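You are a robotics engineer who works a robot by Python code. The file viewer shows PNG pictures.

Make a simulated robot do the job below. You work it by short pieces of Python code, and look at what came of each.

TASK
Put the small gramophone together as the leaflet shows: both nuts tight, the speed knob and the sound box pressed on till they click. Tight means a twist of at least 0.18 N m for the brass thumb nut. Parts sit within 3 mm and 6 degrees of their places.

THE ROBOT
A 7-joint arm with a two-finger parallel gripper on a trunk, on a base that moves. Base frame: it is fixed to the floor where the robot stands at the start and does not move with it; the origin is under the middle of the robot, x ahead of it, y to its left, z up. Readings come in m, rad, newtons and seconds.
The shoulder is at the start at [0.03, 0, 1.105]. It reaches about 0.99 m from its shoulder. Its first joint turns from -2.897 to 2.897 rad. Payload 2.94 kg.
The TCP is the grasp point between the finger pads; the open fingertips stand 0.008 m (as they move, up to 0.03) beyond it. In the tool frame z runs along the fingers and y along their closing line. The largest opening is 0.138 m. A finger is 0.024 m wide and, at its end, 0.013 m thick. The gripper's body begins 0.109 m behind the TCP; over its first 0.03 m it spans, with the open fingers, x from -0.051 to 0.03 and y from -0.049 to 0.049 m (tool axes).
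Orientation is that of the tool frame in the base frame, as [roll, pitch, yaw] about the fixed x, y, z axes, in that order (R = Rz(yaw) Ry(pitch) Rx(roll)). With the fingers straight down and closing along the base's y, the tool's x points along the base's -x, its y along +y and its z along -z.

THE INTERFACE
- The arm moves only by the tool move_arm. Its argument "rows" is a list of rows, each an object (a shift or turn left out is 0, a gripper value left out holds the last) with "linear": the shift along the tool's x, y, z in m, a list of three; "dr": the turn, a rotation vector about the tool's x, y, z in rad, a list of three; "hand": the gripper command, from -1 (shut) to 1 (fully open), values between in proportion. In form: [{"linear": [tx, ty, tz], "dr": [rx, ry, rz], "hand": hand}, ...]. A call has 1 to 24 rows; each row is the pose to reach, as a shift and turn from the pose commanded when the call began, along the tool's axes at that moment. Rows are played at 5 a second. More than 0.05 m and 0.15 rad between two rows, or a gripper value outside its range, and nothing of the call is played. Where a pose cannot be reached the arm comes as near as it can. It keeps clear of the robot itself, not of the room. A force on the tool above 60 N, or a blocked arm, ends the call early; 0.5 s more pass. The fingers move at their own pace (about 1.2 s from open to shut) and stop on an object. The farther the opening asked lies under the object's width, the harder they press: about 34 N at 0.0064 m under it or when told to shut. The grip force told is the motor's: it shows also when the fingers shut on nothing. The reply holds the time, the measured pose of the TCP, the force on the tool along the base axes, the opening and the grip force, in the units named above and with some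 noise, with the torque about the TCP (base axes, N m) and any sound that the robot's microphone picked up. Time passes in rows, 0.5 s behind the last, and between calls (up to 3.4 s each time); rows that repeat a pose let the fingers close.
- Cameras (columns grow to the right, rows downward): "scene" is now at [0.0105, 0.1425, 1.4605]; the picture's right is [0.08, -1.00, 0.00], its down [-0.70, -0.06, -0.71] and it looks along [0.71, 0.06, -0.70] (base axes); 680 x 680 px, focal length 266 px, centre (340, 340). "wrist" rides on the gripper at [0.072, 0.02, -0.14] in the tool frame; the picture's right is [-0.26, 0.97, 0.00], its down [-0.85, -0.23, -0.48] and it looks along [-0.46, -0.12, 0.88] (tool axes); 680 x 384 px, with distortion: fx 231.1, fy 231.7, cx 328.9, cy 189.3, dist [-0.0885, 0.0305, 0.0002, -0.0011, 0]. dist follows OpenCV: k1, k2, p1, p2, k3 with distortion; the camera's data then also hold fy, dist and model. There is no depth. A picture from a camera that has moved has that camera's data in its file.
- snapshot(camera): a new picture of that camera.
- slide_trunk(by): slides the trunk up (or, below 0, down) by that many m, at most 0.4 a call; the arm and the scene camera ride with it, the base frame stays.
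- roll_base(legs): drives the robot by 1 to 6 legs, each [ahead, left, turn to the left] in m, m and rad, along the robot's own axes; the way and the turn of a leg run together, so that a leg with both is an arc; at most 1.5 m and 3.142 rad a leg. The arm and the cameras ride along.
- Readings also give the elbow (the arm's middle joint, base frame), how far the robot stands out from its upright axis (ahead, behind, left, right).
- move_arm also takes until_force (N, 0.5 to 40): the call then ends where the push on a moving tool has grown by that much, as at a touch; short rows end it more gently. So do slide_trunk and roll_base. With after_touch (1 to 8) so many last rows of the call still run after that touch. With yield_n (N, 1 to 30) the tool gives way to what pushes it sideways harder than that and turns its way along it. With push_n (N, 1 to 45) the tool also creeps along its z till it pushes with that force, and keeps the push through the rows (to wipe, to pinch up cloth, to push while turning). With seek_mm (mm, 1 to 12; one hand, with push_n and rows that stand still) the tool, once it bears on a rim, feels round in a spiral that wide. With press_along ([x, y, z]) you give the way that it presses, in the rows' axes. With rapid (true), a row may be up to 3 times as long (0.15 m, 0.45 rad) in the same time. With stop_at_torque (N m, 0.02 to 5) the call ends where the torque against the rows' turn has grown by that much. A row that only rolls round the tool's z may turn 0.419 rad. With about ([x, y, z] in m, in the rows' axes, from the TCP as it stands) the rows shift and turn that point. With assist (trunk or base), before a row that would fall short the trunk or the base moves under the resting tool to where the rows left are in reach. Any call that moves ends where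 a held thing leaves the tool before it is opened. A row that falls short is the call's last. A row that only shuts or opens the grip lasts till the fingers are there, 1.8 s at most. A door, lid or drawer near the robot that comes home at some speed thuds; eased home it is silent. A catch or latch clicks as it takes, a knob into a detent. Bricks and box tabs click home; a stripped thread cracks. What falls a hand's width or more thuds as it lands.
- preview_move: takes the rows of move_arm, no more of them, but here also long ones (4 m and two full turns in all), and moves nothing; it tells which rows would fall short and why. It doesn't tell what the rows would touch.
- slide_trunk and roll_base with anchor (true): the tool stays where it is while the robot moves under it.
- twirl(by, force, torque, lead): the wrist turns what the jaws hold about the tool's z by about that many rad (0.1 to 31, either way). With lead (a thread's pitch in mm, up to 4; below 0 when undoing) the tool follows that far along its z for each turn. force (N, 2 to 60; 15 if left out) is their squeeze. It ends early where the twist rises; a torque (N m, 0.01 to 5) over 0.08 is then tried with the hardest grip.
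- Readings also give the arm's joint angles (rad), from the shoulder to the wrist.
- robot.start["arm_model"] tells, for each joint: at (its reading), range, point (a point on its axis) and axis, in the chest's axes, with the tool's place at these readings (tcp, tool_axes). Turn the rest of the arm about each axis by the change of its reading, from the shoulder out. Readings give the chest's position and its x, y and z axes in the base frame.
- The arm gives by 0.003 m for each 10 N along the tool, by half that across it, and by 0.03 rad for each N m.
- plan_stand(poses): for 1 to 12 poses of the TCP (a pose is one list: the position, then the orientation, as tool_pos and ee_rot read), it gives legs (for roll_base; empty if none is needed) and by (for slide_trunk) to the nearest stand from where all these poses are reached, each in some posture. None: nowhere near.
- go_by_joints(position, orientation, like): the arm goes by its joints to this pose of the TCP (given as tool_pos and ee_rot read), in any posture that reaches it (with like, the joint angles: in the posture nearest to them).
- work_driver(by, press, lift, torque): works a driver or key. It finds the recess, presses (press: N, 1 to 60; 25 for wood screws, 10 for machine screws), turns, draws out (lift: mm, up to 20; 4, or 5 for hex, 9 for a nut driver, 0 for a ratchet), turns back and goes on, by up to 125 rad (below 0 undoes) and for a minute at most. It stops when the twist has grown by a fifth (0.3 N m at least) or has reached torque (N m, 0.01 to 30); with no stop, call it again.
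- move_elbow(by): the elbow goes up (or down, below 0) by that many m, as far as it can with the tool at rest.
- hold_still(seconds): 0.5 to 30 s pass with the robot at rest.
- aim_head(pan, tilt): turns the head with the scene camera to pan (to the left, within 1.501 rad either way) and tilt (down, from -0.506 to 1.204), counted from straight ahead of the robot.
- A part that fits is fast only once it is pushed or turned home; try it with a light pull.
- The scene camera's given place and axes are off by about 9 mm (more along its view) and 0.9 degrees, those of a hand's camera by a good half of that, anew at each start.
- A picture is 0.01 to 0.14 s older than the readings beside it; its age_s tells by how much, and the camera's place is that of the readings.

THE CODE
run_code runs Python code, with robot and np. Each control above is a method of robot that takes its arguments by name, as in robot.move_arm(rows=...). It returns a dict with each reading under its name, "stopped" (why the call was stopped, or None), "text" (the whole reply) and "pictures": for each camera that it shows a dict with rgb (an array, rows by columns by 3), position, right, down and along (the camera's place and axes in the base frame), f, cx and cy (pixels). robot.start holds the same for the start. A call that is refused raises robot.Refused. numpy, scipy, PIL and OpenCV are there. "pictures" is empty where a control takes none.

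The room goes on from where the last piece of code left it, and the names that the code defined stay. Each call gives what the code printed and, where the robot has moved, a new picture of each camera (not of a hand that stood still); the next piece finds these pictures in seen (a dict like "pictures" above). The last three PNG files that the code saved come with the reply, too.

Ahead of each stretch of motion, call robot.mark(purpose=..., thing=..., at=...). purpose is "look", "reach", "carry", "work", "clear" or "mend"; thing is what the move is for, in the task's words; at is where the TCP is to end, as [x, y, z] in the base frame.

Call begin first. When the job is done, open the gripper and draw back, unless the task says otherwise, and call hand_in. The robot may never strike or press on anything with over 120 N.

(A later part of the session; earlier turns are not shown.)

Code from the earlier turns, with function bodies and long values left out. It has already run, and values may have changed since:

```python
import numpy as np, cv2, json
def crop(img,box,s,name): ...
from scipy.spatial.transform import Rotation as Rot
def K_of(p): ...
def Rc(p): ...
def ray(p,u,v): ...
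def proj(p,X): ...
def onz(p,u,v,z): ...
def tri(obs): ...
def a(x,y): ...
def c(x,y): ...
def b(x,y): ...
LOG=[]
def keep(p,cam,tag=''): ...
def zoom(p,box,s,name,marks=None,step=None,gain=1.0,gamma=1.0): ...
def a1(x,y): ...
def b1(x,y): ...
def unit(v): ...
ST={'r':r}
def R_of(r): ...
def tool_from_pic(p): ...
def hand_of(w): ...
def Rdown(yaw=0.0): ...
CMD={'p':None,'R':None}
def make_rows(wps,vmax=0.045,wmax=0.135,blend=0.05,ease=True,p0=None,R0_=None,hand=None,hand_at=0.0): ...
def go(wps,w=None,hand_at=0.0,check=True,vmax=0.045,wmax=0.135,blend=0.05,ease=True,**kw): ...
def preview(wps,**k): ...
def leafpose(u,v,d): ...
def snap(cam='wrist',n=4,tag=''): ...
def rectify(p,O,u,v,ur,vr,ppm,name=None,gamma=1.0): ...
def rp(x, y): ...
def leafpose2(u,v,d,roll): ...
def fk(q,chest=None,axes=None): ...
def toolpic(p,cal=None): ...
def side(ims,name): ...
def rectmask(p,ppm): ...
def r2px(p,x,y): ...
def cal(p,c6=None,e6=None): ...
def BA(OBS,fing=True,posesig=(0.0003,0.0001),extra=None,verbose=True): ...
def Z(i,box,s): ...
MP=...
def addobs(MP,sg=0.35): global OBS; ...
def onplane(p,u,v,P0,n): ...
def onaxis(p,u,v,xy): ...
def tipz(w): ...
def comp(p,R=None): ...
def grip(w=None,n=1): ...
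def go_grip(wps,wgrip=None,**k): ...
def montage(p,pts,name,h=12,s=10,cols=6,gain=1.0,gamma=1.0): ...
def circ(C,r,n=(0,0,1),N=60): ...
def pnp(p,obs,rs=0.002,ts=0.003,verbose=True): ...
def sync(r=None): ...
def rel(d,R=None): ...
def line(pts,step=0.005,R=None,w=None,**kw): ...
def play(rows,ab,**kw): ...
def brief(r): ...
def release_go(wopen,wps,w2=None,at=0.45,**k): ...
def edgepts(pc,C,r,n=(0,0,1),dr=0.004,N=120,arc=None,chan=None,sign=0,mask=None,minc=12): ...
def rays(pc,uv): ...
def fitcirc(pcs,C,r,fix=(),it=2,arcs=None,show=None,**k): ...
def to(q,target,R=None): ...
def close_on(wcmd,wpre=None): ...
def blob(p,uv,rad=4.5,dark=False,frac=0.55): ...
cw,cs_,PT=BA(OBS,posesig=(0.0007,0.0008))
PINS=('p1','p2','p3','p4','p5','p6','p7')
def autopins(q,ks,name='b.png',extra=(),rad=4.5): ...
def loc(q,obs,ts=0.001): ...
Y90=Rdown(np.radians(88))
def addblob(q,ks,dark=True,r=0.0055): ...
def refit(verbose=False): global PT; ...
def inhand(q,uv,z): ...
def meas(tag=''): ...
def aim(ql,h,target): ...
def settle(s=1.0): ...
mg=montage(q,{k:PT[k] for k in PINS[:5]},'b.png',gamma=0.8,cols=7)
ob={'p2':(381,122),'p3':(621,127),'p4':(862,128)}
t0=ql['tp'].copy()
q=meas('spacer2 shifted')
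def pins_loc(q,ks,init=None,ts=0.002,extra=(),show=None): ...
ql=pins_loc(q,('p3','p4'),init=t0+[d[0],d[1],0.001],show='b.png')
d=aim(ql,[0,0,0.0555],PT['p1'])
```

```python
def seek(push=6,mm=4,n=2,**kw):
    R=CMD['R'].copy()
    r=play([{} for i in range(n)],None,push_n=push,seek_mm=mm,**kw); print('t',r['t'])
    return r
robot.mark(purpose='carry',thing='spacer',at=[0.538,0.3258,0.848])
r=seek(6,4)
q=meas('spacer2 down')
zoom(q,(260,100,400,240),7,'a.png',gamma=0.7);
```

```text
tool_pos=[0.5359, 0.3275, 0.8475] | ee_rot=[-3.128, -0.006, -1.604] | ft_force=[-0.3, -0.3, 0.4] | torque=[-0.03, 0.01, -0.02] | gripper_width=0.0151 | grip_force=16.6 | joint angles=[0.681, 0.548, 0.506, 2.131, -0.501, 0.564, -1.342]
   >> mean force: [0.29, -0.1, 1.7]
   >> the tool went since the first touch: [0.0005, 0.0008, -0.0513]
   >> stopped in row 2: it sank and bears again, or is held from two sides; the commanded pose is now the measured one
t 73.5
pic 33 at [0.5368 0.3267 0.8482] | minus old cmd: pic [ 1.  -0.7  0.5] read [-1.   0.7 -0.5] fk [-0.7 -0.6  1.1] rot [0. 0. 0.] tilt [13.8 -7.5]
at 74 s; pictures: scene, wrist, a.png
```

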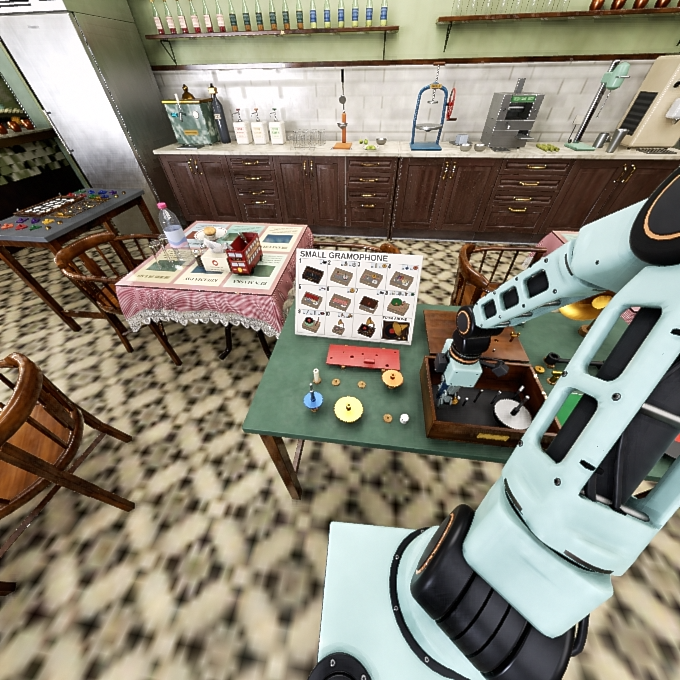

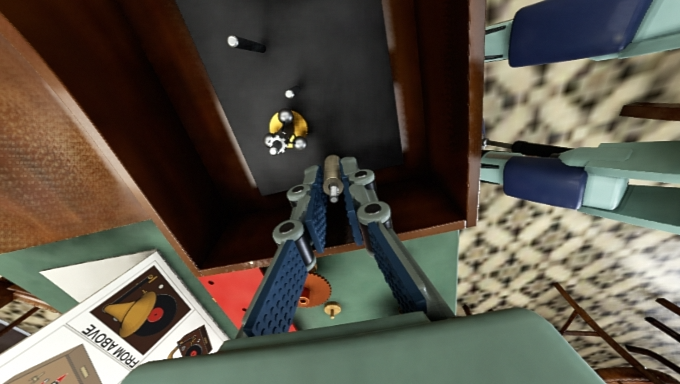

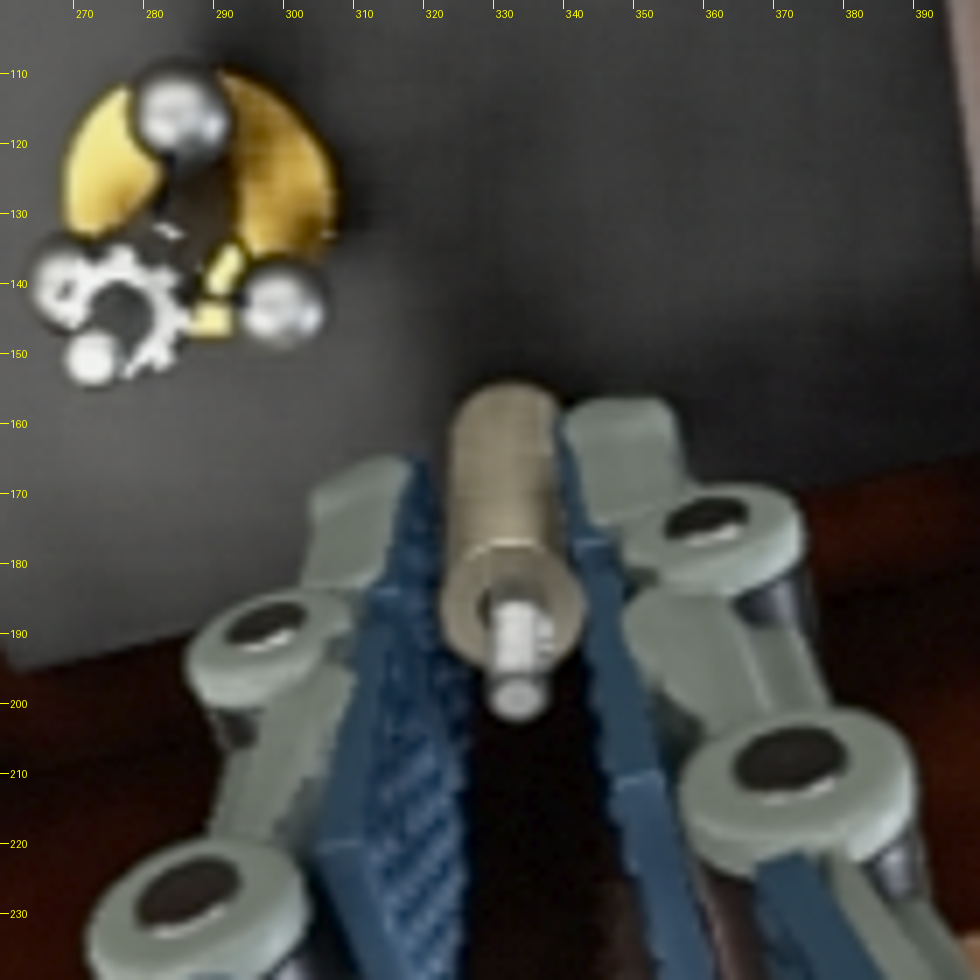

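```python
def travel(wps,tail=(0.012,0.008,0.005,0.004,0.003),w=None,hand_at=0.0,**k):
    """flowing path whose last piece goes straight down and slows, so that the joints settle as in a descent"""
    end=np.array(wps[-1][0],float);Rend=wps[-1][1];h=sum(tail)
    w2=list(wps[:-1])+[(end+[0,0,h],Rend)]
    k.setdefault('vmax',0.049);k.setdefault('wmax',0.148)
    kw={x:k.pop(x) for x in list(k) if x in('until_force','assist')}
    rows,ab=make_rows(w2,hand=None if w is None else hand_of(w),hand_at=hand_at,**k)
    p0,Ra=CMD['p'],CMD['R'];z=h;R=ab[-1][1]
    for s in tail:
        z-=s;p=end+[0,0,z];rows.append({'linear':(Ra.T@(p-p0)).tolist(),'dr':rows[-1]['dr']});ab.append((p,R))
    assert len(rows)<=24,len(rows)
    return play(rows,ab,**kw)
q33=q
robot.mark(purpose='clear',thing='spacer',at=[0.537,0.326,0.92])
grip(0.024)
S1=PT['spacer1'];here=CMD['p']
robot.mark(purpose='reach',thing='spacer',at=[S1[0],S1[1],0.841])
travel([(np.array([here[0],here[1],0.955]),None,0.04),(np.array([S1[0],S1[1],0.955]),Y90,0.04),(np.array([S1[0],S1[1],0.872]),Y90)],tail=(0.012,0.008,0.005))
q=meas('over spacer1')
uvt=blob(q,proj(cal(q),S1)[0],rad=6,dark=True,frac=0.5);S1m=onz(cal(q),*uvt,S1[2]);print(S1m,S1m-q['tp'])
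zoom(q,(260,80,400,220),7,'a.png',marks=[np.array(uvt)]);
```

```text
tool_pos=[0.5359, 0.3275, 0.8475] | ee_rot=[-3.128, -0.006, -1.604] | ft_force=[-0.2, 0.3, -0.4] | torque=[-0.01, -0.01, 0.02] | gripper_width=0.0241 | grip_force=0.0 | joint angles=[0.681, 0.548, 0.506, 2.131, -0.501, 0.564, -1.342]
   >> mean force: [0.42, -0.04, -0.19]
tool_pos=[0.6107, 0.6866, 0.8706] | ee_rot=[3.139, -0.003, -1.604] | ft_force=[0.3, -0.9, -0.2] | torque=[0.02, 0.01, 0.0] | gripper_width=0.0241 | grip_force=0.1 | joint angles=[-0.089, 0.791, 0.595, 1.627, -0.534, 0.897, -0.646]
pic 34 at [0.6103 0.686  0.8711] | minus old cmd: pic [ 1.5  0.3 -2.3] read [ 0.8  1.1 -1.4] fk [-0.6  0.7 -0.5] rot [-1.1  3.9  0.6] tilt [-3.9 -1.1]
[0.6086 0.6864 0.8315] [-0.0017  0.0004 -0.0396]
at 78 s; pictures: scene, wrist, a.png
```

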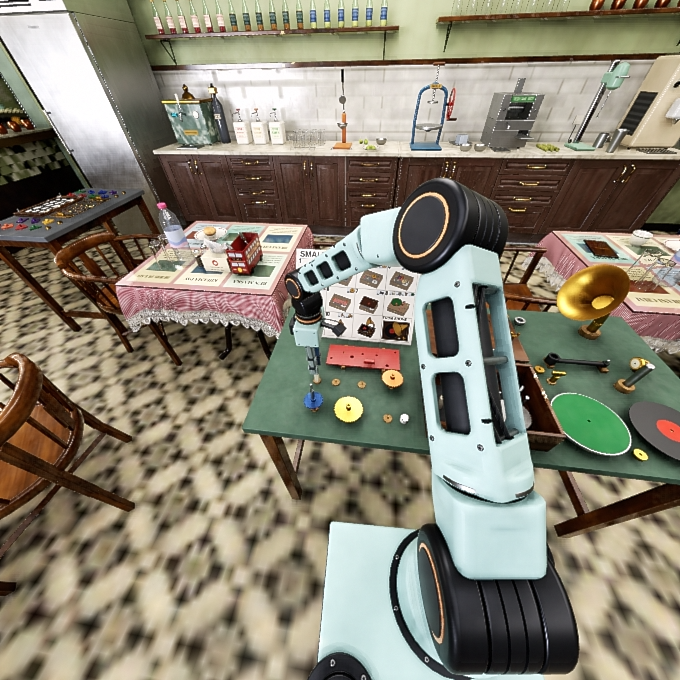

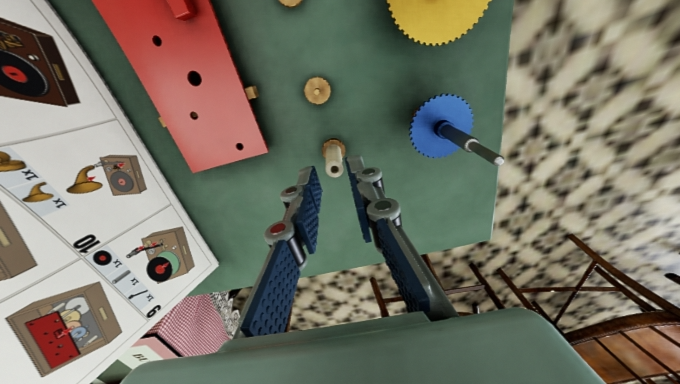

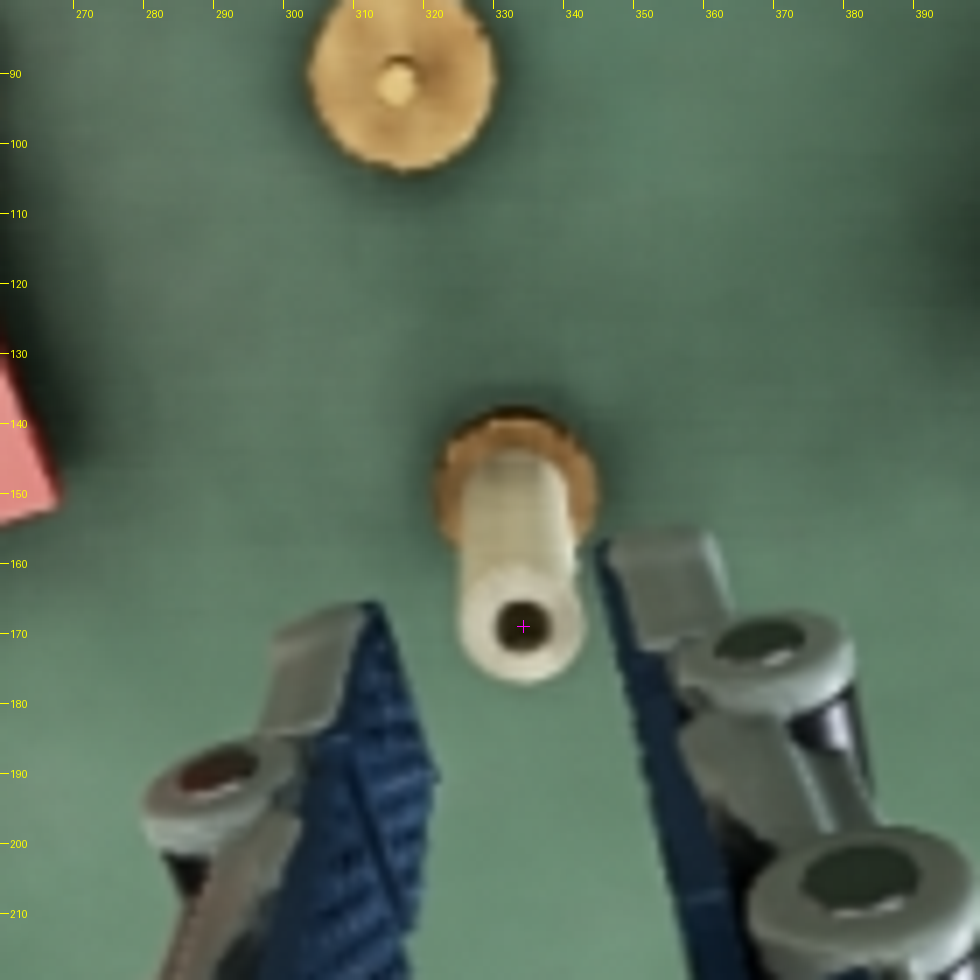

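```python
go([to(q,[S1m[0]+0.0004,S1m[1],0.841])],vmax=0.02)
close_on(0.0112,0.018)
q=meas('spacer1 gripped')
uvt=blob(q,(333,185.5),rad=6.5,dark=True,frac=0.5); hS=inhand(q,uvt,S1[2]); print(uvt,hS)
assert 0.014<ST['r']['gripper_width']<0.017
p7=PT['p7']; here=CMD['p']
robot.mark(purpose='carry',thing='spacer',at=[p7[0],p7[1],0.849])
travel([(np.array([here[0],here[1],0.975]),None,0.05),(np.array([p7[0],p7[1],0.995]),Y90,0.025),(np.array([p7[0],p7[1],0.942]),Y90)],tail=(0.01,0.007,0.005))
q=meas('spacer1 hover')
mg=montage(q,{k:PT[k] for k in PINS},'b.png',gamma=0.8,cols=7)
zoom(q,(280,110,390,220),9,'a.png',gamma=0.7,marks=[proj(cal(q),p7),proj(cal(q),np.r_[p7[:2],0.792])]);
```

```text
tool_pos=[0.6101, 0.6868, 0.8402] | ee_rot=[3.139, -0.003, -1.606] | ft_force=[-0.4, -0.6, 0.5] | torque=[0.01, 0.0, 0.01] | gripper_width=0.0241 | grip_force=0.2 | joint angles=[-0.108, 0.838, 0.565, 1.632, -0.56, 0.843, -0.627]
tool_pos=[0.6102, 0.6867, 0.8404] | ee_rot=[3.14, -0.001, -1.604] | ft_force=[0.6, 0.2, -0.3] | torque=[-0.04, 0.01, 0.02] | gripper_width=0.0152 | grip_force=17.1 | joint angles=[-0.108, 0.838, 0.565, 1.632, -0.56, 0.841, -0.627]
   >> mean force: [0.27, -0.09, 0.12]
pic 35 at [0.61   0.6864 0.841 ] | minus old cmd: pic [ 2.4 -0.6 -0.9] read [ 1.2  0.3 -0.6] fk [0.9 0.2 1.5] rot [-0.2  4.1  2.9] tilt [-4.1 -0.2]
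(np.float64(332.7906999145399), np.float64(185.646989636539)) [-0.0001 -0.0001  0.0095]
tool_pos=[0.5765, 0.1123, 0.9419] | ee_rot=[3.139, -0.001, -1.604] | ft_force=[0.9, 0.1, 0.8] | torque=[0.0, 0.02, 0.02] | gripper_width=0.0152 | grip_force=17.2 | joint angles=[1.004, 0.651, 0.536, 1.585, -0.377, 1.012, -1.888]
pic 36 at [0.577  0.1122 0.9423] | minus old cmd: pic [ 0.6 -0.7 -0.3] read [-1.  -0.2 -0.1] fk [-2.  -0.7  1.9] rot [-0.1  3.9  1.9] tilt [-3.9 -0.1]
at 84 s; pictures: scene, wrist, b.png, a.png
```

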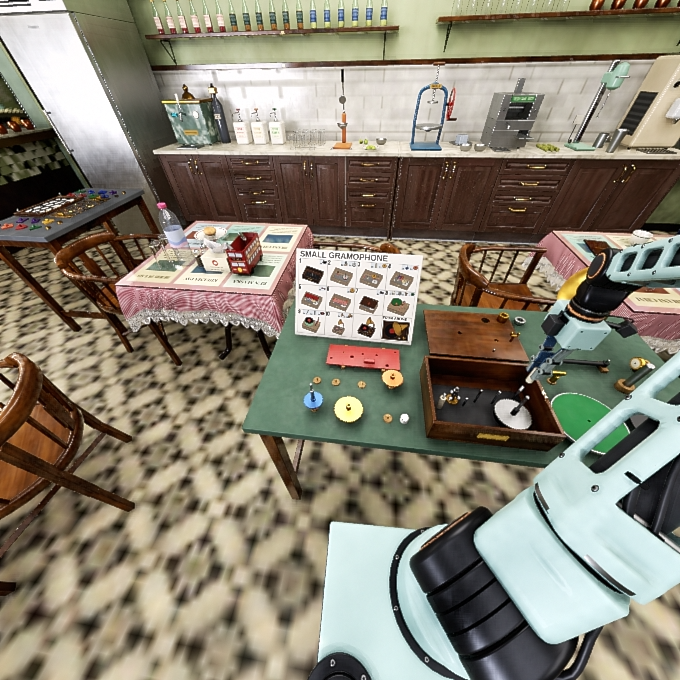

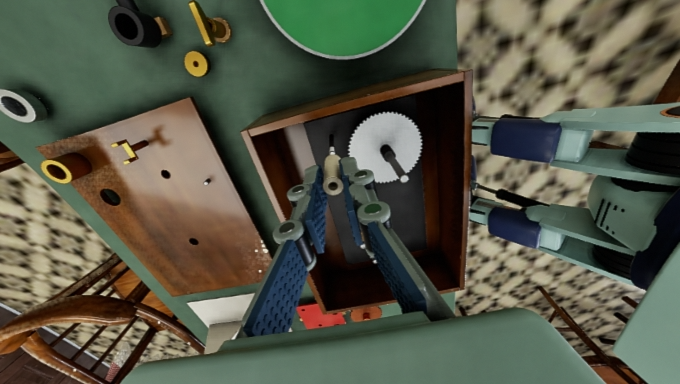

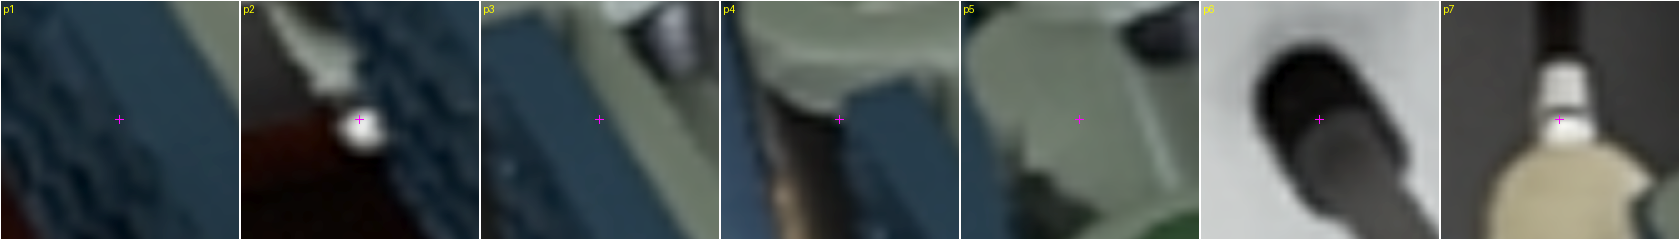

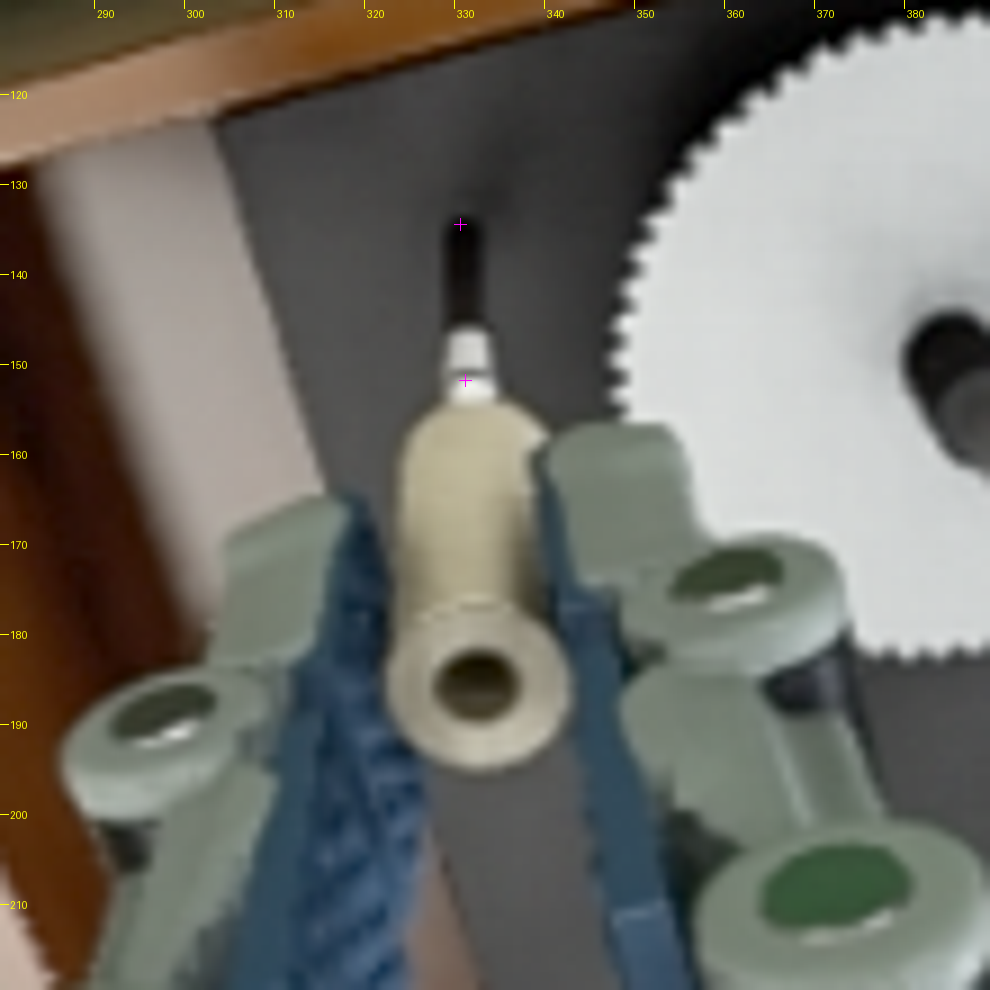

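```python
q36=q
P=onz(cal(q),331.9,152.9,p7[2]); print(P,onz(cal(q),331.1,135.6,0.792))
d=aim(q,[0,0.0004,0.057],P)
def descend(d,z_tip,z_end,fast=0.005,slow=0.002,force=3.0,R=None,**kw):
    """shift by d early, go slowly past the touch height z_tip (TCP), then on to z_end"""
    p0,Ra=CMD['p'],CMD['R'];zs=[];z=p0[2]
    while z>z_end+1e-6:
        near=(z_tip-0.003<z<z_tip+0.006) or z<z_end+0.009
        z=max(z-(slow if near else fast),z_end) if not(z>z_tip+0.006) else max(z-fast,z_tip+0.003 if z-fast<z_tip+0.003 else z-fast); zs.append(z)
    if len(zs)>24: return descend(d,z_tip,z_end,fast*1.15,slow*1.05,force,R,**kw)
    rows=[];ab=[];R=Ra if R is None else R;rv=Rot.from_matrix(Ra.T@R).as_rotvec()
    for j,z in enumerate(zs):
        f=min(1,(j+1)/2);p=np.array([p0[0]+d[0]*f,p0[1]+d[1]*f,z])
        rows.append({'linear':(Ra.T@(p-p0)).tolist(),'dr':(rv*f).tolist()});ab.append((p,Ra@Rot.from_rotvec(rv*f).as_matrix()))
    return play(rows,ab,until_force=force,**kw)
descend(d,0.915,0.845)
q=meas('spacer1 down')
zoom(q,(260,100,400,240),7,'a.png',gamma=0.7);
```

```text
[0.5771 0.1138 0.858 ] [0.5774 0.1141 0.792 ]
part at [0.5764 0.1122 0.8853] shift mm [0.77 1.63]
tool_pos=[0.5763, 0.114, 0.8491] | ee_rot=[3.139, -0.001, -1.604] | ft_force=[-0.3, 0.6, 0.7] | torque=[0.02, 0.0, 0.03] | gripper_width=0.0152 | grip_force=17.1 | joint angles=[0.953, 0.792, 0.463, 1.634, -0.45, 0.826, -1.831]
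   >> stopped in row 24: the force on the tool changed by as much as was asked; the commanded pose now lies on the row's line, as far along as the tool got
pic 37 at [0.5768 0.1136 0.8489] | minus old cmd: pic [-1.  -1.3 -0.6] read [-1.4  0.2  0.6] fk [-1.7  0.1  1.9] rot [0.1 3.1 3.1] tilt [-3.1  0.1]
at 90 s; pictures: scene, wrist, a.png
```

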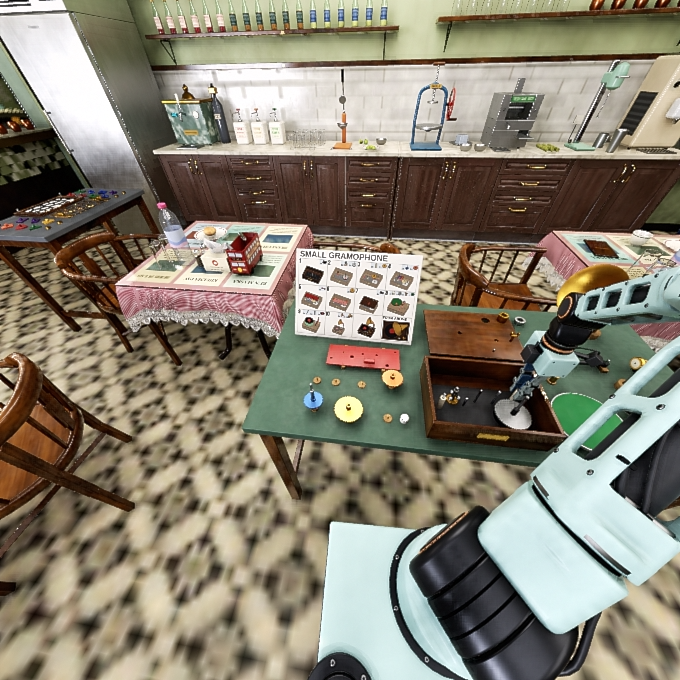

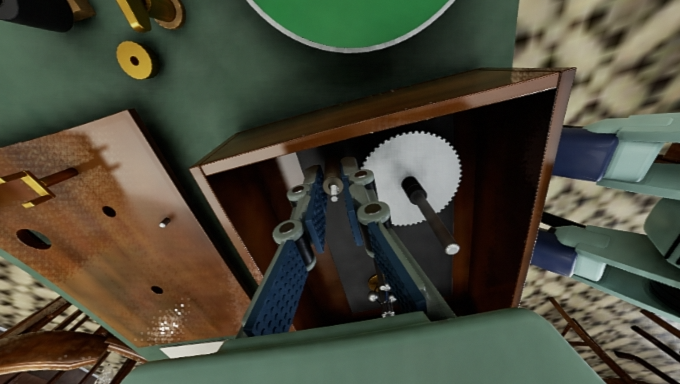

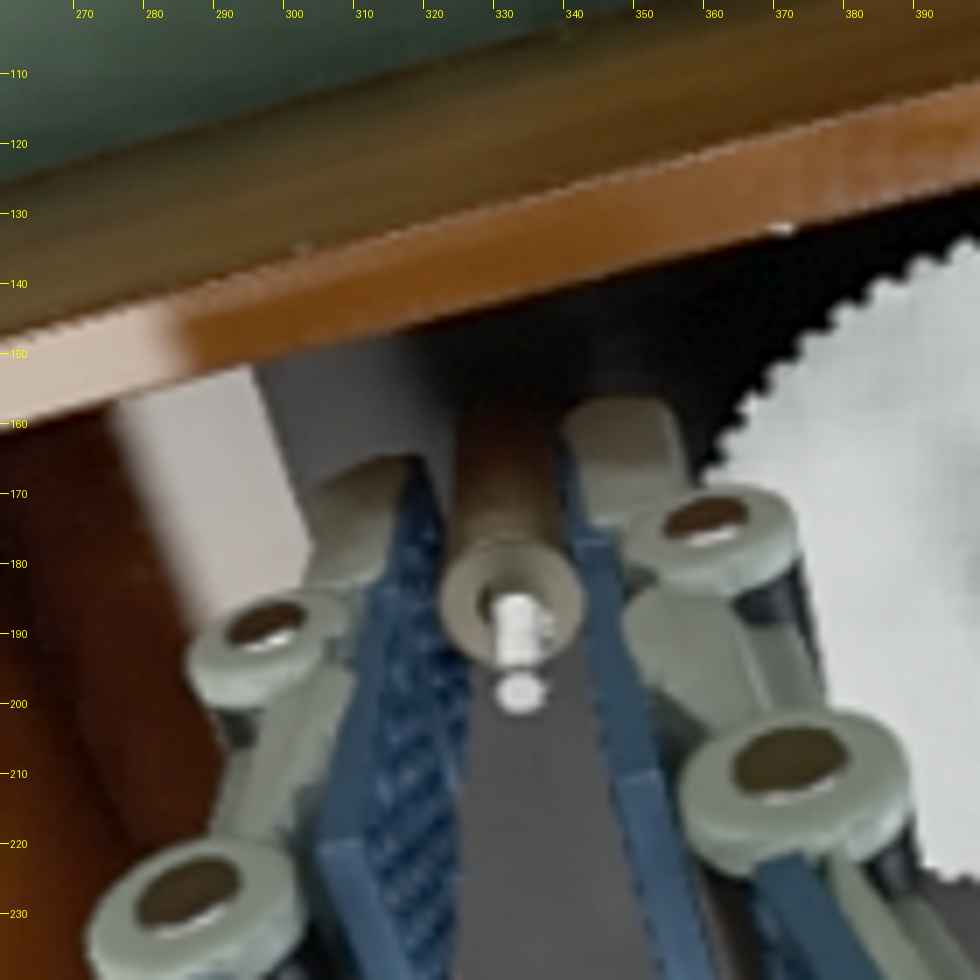

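```python
q37=q
Y=PT['yellow hub'];O_=PT['orange hub'];Bl=PT['blue top']
xy_=fitcirc([cal(LOG[i]) for i in(10,11,27,28,3)],[Y[0],Y[1],0.808],0.039,chan=(1,0,-1),sign=-1,show='a.png')
xo_=fitcirc([cal(LOG[i]) for i in(10,18,19,21,22,11)],[O_[0],O_[1],0.812],0.029,chan=(1,0,0),sign=-1,show='b.png')
xb_=fitcirc([cal(LOG[i]) for i in(14,15,27,28,34)],[Bl[0],Bl[1],0.822],0.027,chan=(-1,0,1),sign=-1,show='c.png')
```

```text
circle [0.5006 0.5796 0.8123 0.0385] n [120, 120, 120, 120, 120] mad mm 0.31
circle [0.6108 0.4552 0.8173 0.0302] n [120, 120, 120, 120, 114, 110] mad mm 0.46
circle [0.5142 0.6792 0.8225 0.0264] n [120, 113, 112, 110, 111] mad mm 0.33
at 90 s; pictures: none, as the robot has not moved
```

View /workdir/runs/start0/a.png

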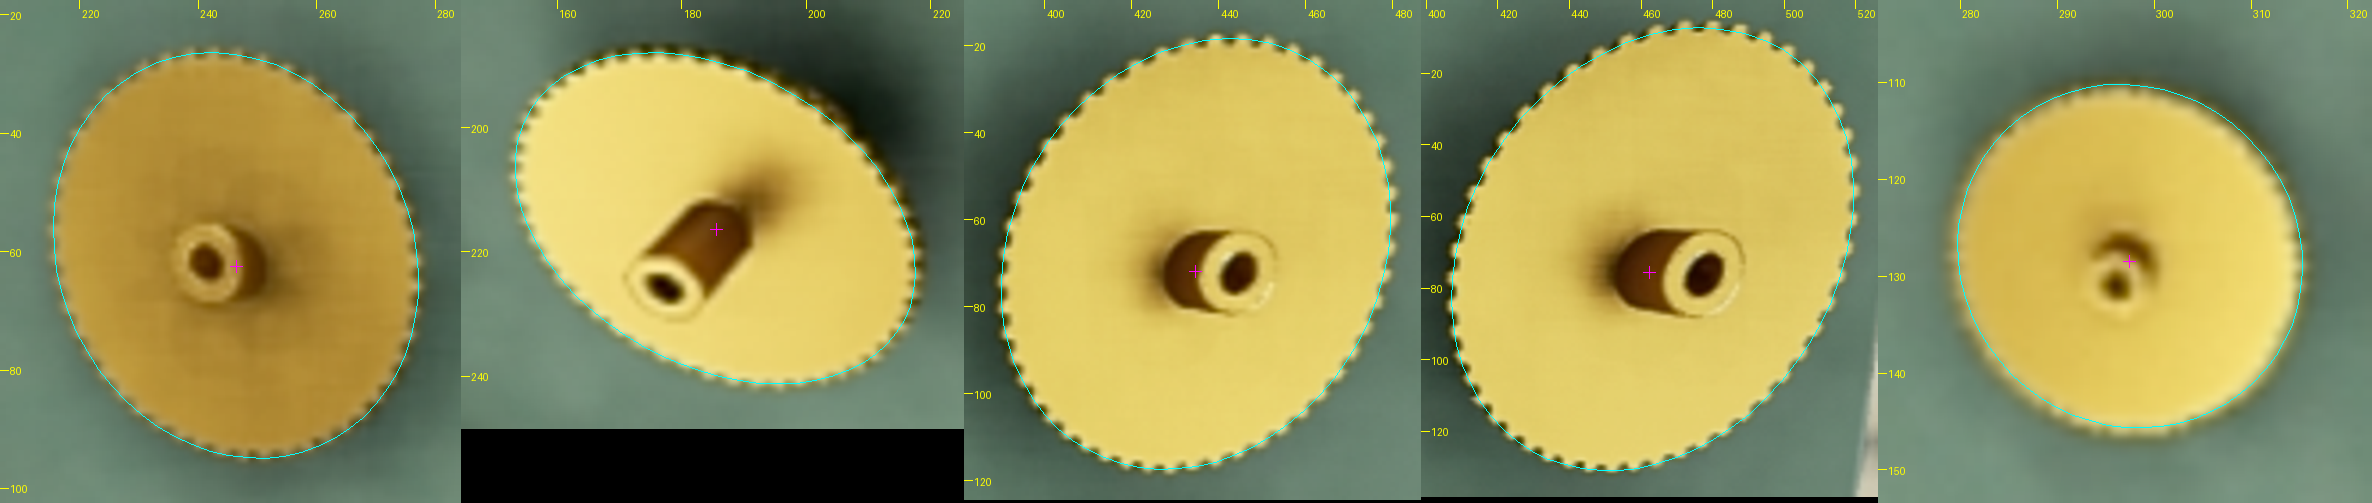

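View /workdir/runs/start0/b.png

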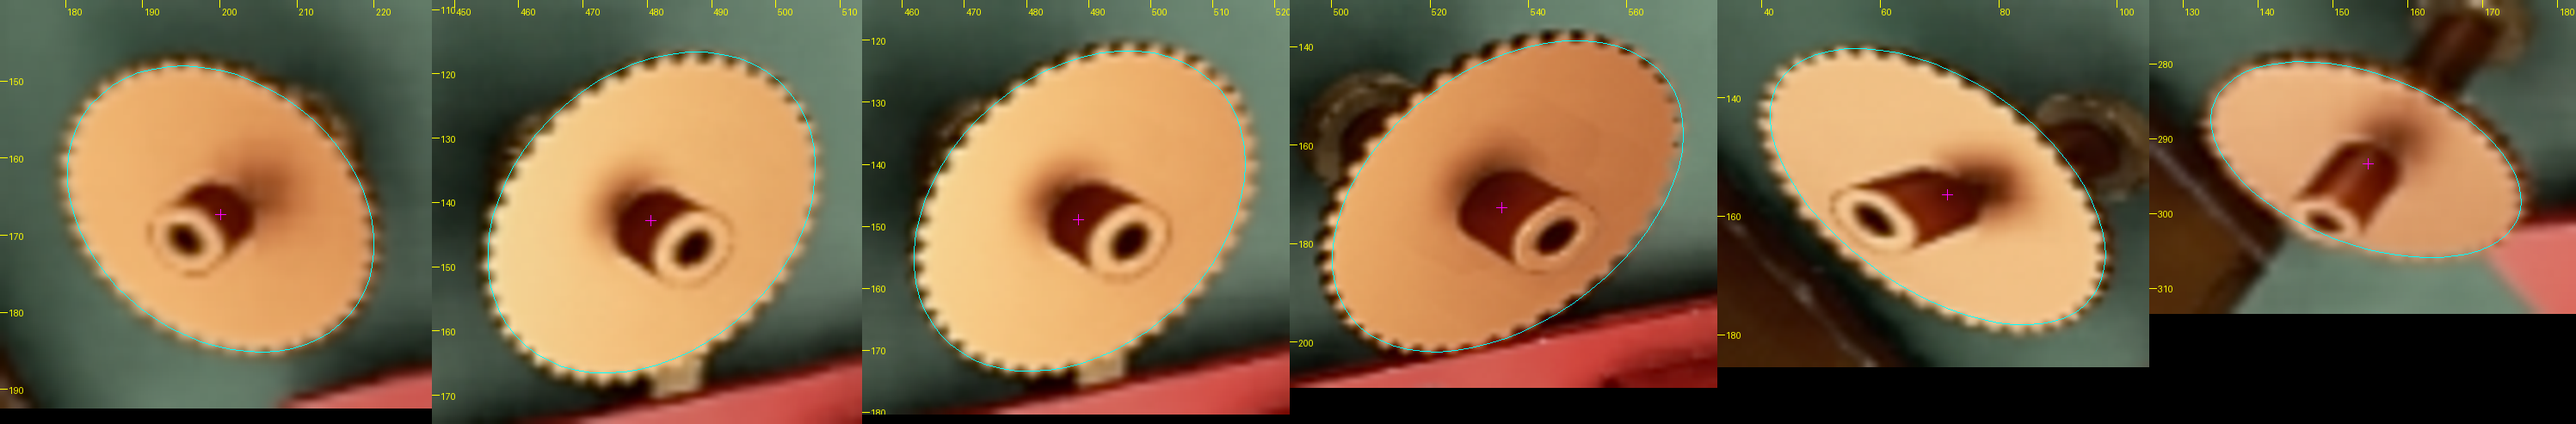

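```python
robot.mark(purpose='clear',thing='spacer',at=[0.577,0.1136,0.93])
grip(0.023)
here=CMD['p'];Y=np.r_[xy_[:2],0.830]
robot.mark(purpose='reach',thing='yellow gear',at=[Y[0],Y[1],0.8445])
travel([(np.array([here[0],here[1],0.965]),None,0.03),(np.array([Y[0],Y[1],0.955]),Y90,0.04),(np.array([Y[0],Y[1],0.872]),Y90)],tail=(0.012,0.008,0.005))
q=meas('over yellow')
xq=fitcirc([cal(q)],xy_[:3],xy_[3],fix='zr',chan=(1,0,-1),sign=-1,mask=None,show='a.png');print(xq[:3]-q['tp'])
```

```text
tool_pos=[0.5763, 0.114, 0.8491] | ee_rot=[3.139, -0.001, -1.604] | ft_force=[0.5, 0.7, -0.2] | torque=[0.01, -0.01, 0.02] | gripper_width=0.0232 | grip_force=0.1 | joint angles=[0.953, 0.792, 0.463, 1.634, -0.45, 0.826, -1.831]
   >> mean force: [-0.42, 0.2, 0.2]
tool_pos=[0.5026, 0.5786, 0.8723] | ee_rot=[3.139, -0.001, -1.604] | ft_force=[-0.6, -0.5, 0.1] | torque=[0.01, 0.01, 0.04] | gripper_width=0.0232 | grip_force=0.1 | joint angles=[0.148, 0.494, 0.637, 2.164, -0.494, 0.632, -0.695]
pic 38 at [0.5017 0.5795 0.8724] | minus old cmd: pic [ 2.7 -0.1  0.1] read [ 2.  -1.   0.3] fk [0.6 0.7 1.4] rot [-1.3  5.3  2.3] tilt [-5.3 -1.3]
circle [0.4995 0.5804 0.8123 0.0385] n [90] mad mm 0.31
[-0.0022  0.0009 -0.0601]
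at 94 s; pictures: scene, wrist, a.png
```

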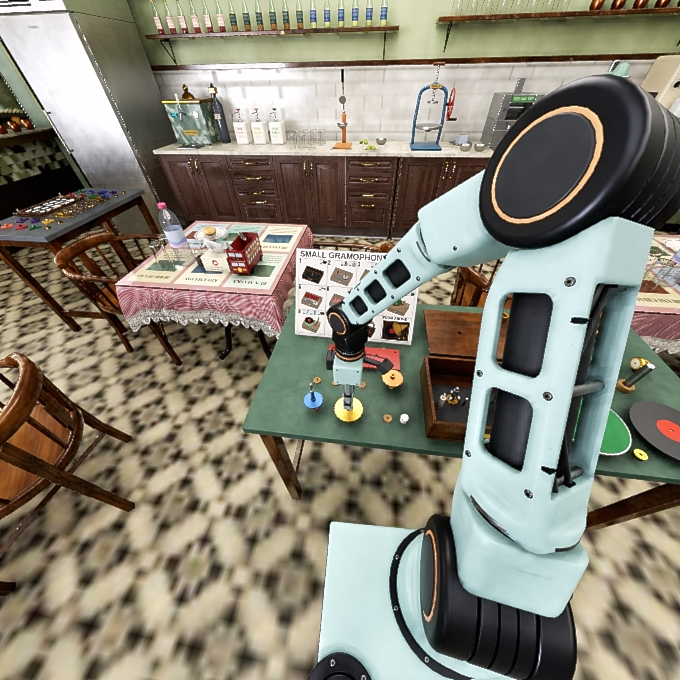

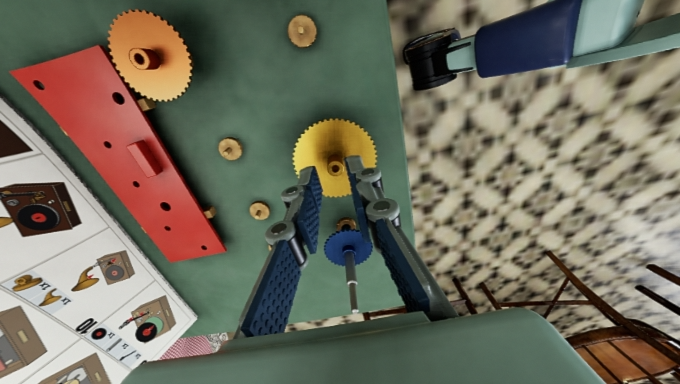

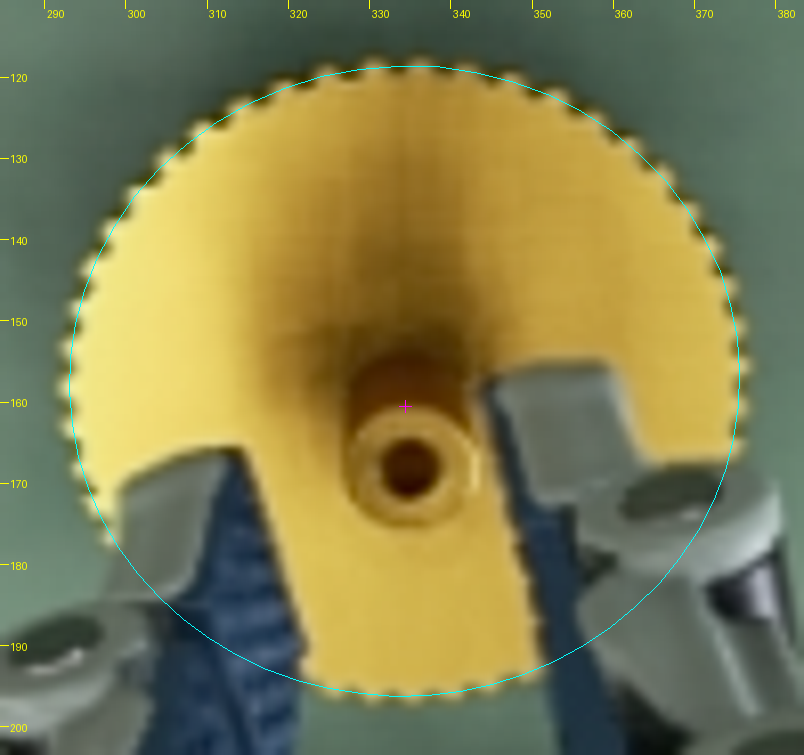

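```python
_meas=meas
def meas(tag=''):
    q=_meas(tag); e=Rot.from_matrix(q['tR']@CMD['R'].T).as_rotvec(); CMD['R']=Rot.from_rotvec(0.7*e).as_matrix()@CMD['R']; return q
CMD['R']=Rot.from_rotvec([-0.0005,0.0038,0.002]).as_matrix()@CMD['R']
go([to(q,[xq[0],xq[1],0.845],Y90)],vmax=0.015)
close_on(0.0098,0.017)
q=meas('yellow gripped');qY=q
uvt=blob(q,(333,182),rad=6.5,dark=True,frac=0.5); hT=inhand(q,uvt,0.830)
xq=fitcirc([cal(q)],xy_[:3],xy_[3],fix='zr',chan=(1,0,-1),sign=-1,show='a.png'); hD=q['tR'].T@(xq[:3]-q['tp']); print(uvt,hT,hD)
```

```text
tool_pos=[0.4992, 0.5804, 0.8445] | ee_rot=[-3.137, -0.001, -1.611] | ft_force=[-0.1, 0.2, 0.2] | torque=[-0.01, -0.01, 0.02] | gripper_width=0.0232 | grip_force=0.0 | joint angles=[0.086, 0.546, 0.569, 2.18, -0.562, 0.555, -0.621]
tool_pos=[0.4991, 0.5805, 0.8444] | ee_rot=[-3.137, -0.001, -1.611] | ft_force=[-0.2, -0.2, -1.2] | torque=[0.02, -0.05, 0.01] | gripper_width=0.0139 | grip_force=19.5 | joint angles=[0.084, 0.546, 0.567, 2.182, -0.562, 0.555, -0.62]
   >> mean force: [0.1, 0.12, -0.07]
pic 39 at [0.4995 0.5803 0.8446] | minus old cmd: pic [ 1.  -0.6 -1.6] read [-0.4  0.1 -0.6] fk [-0.7  0.2  0.5] rot [-0.3 -3.4 -6.3] tilt [ 3.4 -0.3]
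circle [0.4996 0.5799 0.8123 0.0385] n [84] mad mm 0.37
(np.float64(330.8448519316759), np.float64(182.05518341720676)) [ 0.0006 -0.0013  0.0146] [0.0004 0.     0.0324]
at 97 s; pictures: scene, wrist, a.png
```

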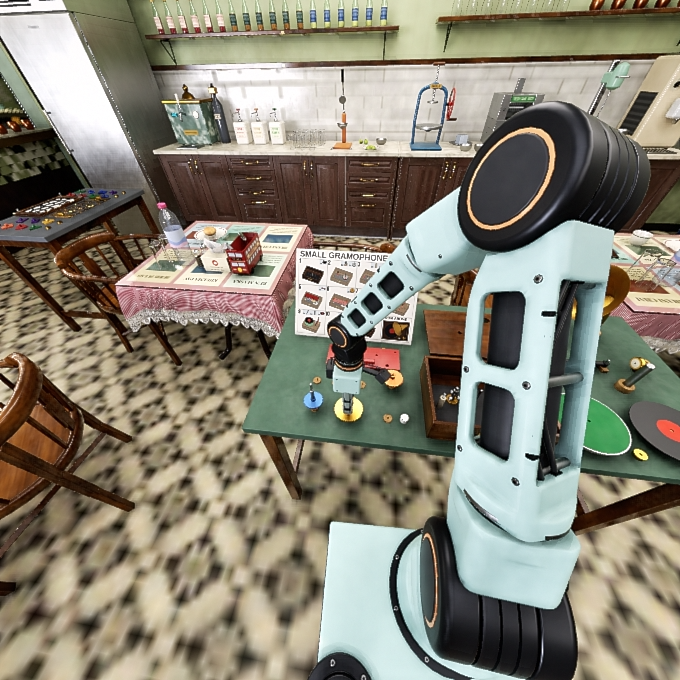

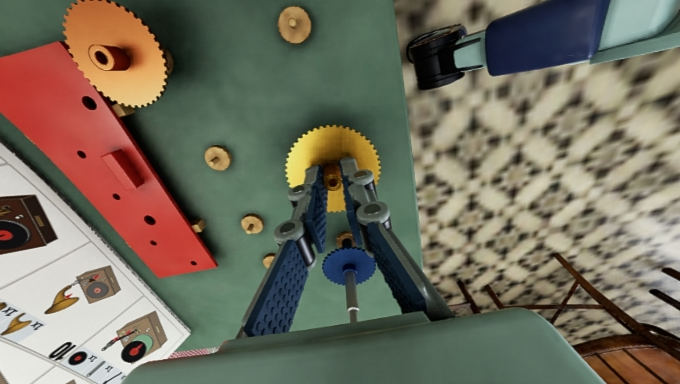

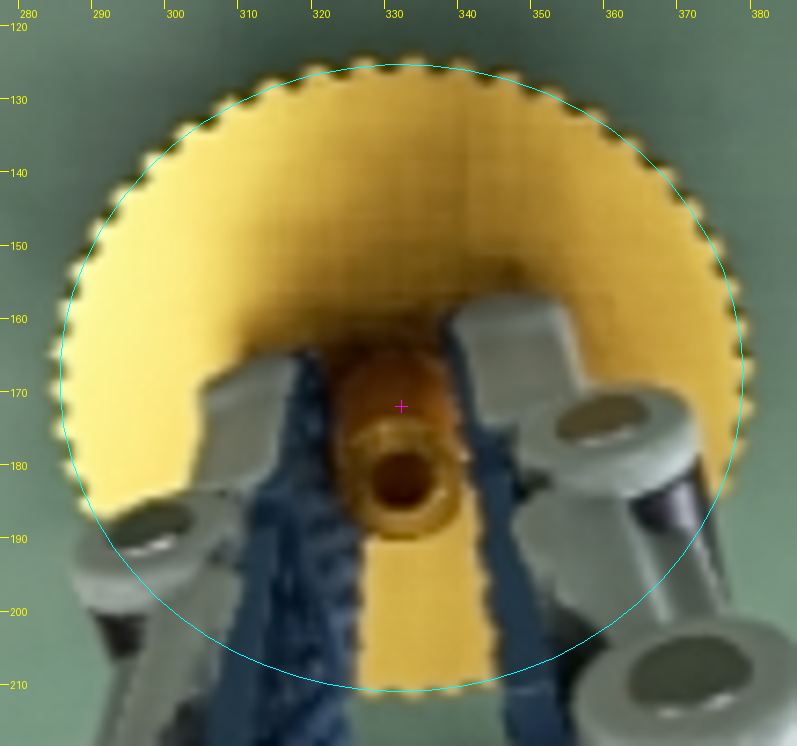

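```python
p5=PT['p5']; here=CMD['p']
robot.mark(purpose='carry',thing='yellow gear',at=[p5[0],p5[1],0.853])
travel([(np.array([here[0],here[1],0.965]),None,0.05),(np.array([p5[0],p5[1]+0.0004,0.985]),Y90,0.025),(np.array([p5[0],p5[1]+0.0004,0.924]),Y90)],tail=(0.012,0.008,0.005,0.004))
q=meas('yellow hover')
ARB=np.r_[PT['p6'][:2],0.8966]
mg=montage(q,{**{k:PT[k] for k in PINS},'arb':ARB},'b.png',gamma=0.8,cols=4)
mg36=montage(q36,{'arb':ARB,'p7':PT['p7'],'p2':PT['p2']},'a.png',gamma=0.8,cols=4)
mg37=montage(q37,{'arb':ARB,'p7':PT['p7'],'p2':PT['p2']},'c.png',gamma=0.8,cols=4)
```

```text
tool_pos=[0.562, 0.1765, 0.9232] | ee_rot=[-3.139, -0.001, -1.605] | ft_force=[0.1, 0.2, -0.9] | torque=[-0.02, 0.04, 0.0] | gripper_width=0.0139 | grip_force=19.4 | joint angles=[0.939, 0.559, 0.515, 1.799, -0.347, 0.871, -1.798]
pic 40 at [0.5619 0.1759 0.9236] | minus old cmd: pic [ 3.2 -0.1 -1.6] read [ 0.9  1.1 -0.8] fk [-0.2  1.   0.5] rot [-2.3 -4.1  2.3] tilt [ 4.1 -2.3]
at 100 s; pictures: scene, wrist, b.png, a.png, c.png
```

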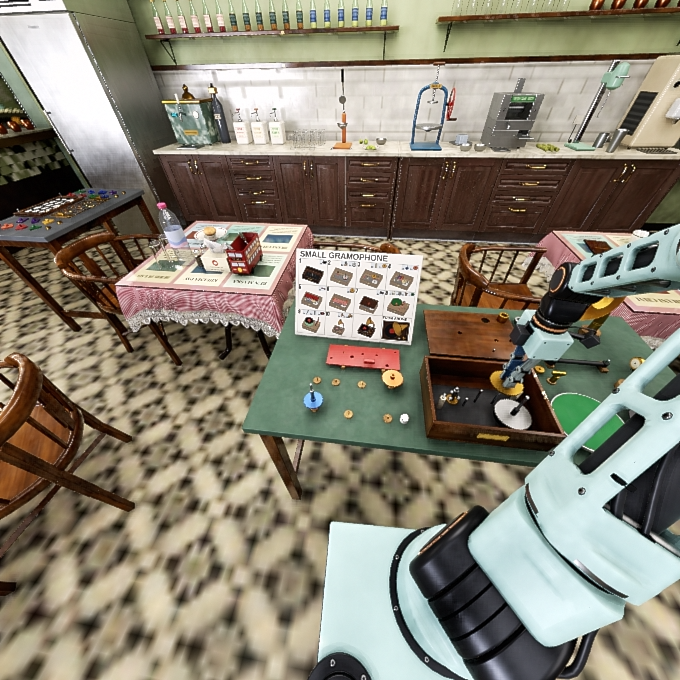

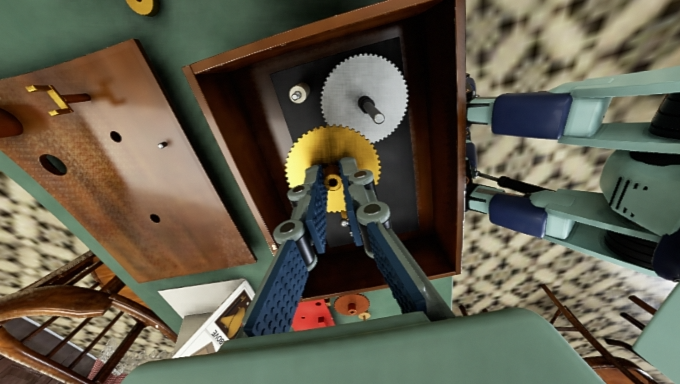

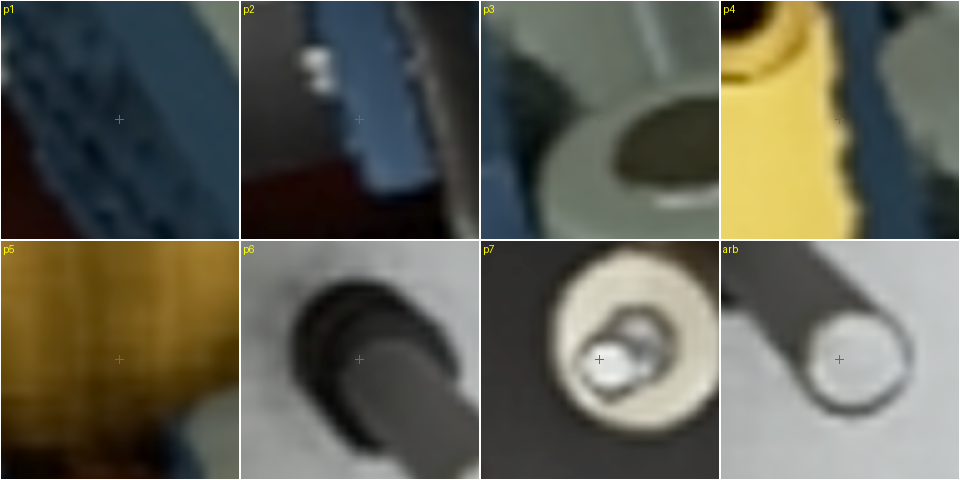

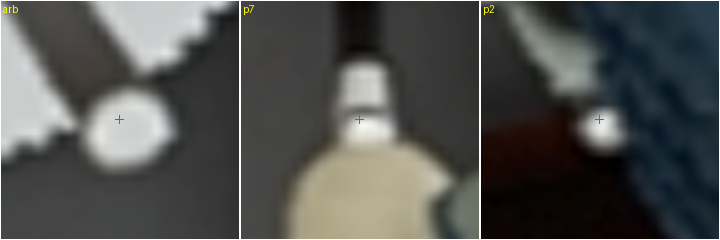

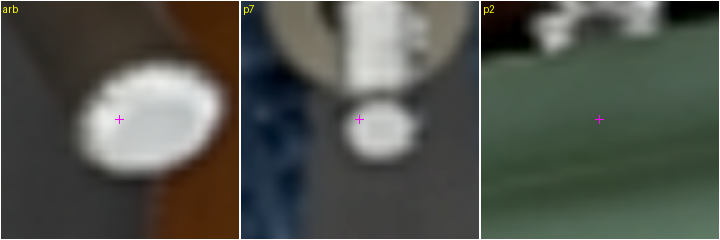

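```python
def meas(tag=''):
    q=_meas(tag); e=Rot.from_matrix(q['tR']@CMD['R'].T).as_rotvec(); CMD['R']=Rot.from_rotvec(0.3*e).as_matrix()@CMD['R']; return q
MP['arb']=[mg36('arb',126,129),mg37('arb',154,124),mg('arb',857,364)]
MP['p7']+=[mg36('p7',366,131),mg37('p7',379,130),mg('p7',605,365)]
MP['p2']+=[mg36('p2',603,128)]
refit()
for k in PINS+('arb',): print(k,PT[k])
ql=loc(q,[(PT[k],*MP[k][-1][1:]) for k in('arb','p7')],ts=0.0015)
d=aim(ql,[0.0004,0,0.0606],PT['p5'])
```

```text
cam in tool [ 0.0778  0.0183 -0.1415] [-5.58 -0.52 -2.34 -3.16 -3.81 -3.76]
p1 [0.5374 0.3259 0.8584]
p2 [0.5656 0.2854 0.8505]
p3 [0.5478 0.2572 0.8279]
p4 [0.5625 0.2221 0.85  ]
p5 [0.5606 0.1753 0.8501]
p6 [0.518  0.1418 0.8274]
p7 [0.577  0.1129 0.8584]
arb [0.5173 0.142  0.8964]
pnp tool [0.5619 0.176  0.9231] tilt [ 4.1 -2.3] vs reported [-0.05  0.13 -0.48] rms px 0.03
part at [0.5621 0.1755 0.8625] shift mm [-1.5  -0.13]
at 100 s; pictures: none, as the robot has not moved
```

```python
CMD['p']=ql['tp'].copy()
descend(d,0.9107,0.849)
q=meas('yellow down')
zoom(q,(250,70,430,250),5.5,'a.png',gamma=0.8);
```

```text
tool_pos=[0.5595, 0.1762, 0.8524] | ee_rot=[-3.139, -0.001, -1.605] | ft_force=[-0.2, 0.0, -1.7] | torque=[0.02, 0.02, -0.01] | gripper_width=0.0139 | grip_force=19.6 | joint angles=[0.89, 0.677, 0.449, 1.834, -0.421, 0.721, -1.744]
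   >> stopped in row 19: the force on the tool changed by as much as was asked; the commanded pose now lies on the row's line, as far along as the tool got
pic 41 at [0.5602 0.176  0.8532] | minus old cmd: pic [ 0.3 -0.5  0.3] read [-0.9  0.3 -0.3] fk [-0.4  0.8  2.5] rot [ 1.8 -0.7  1.6] tilt [3.6 0.2]
at 105 s; pictures: scene, wrist, a.png
```

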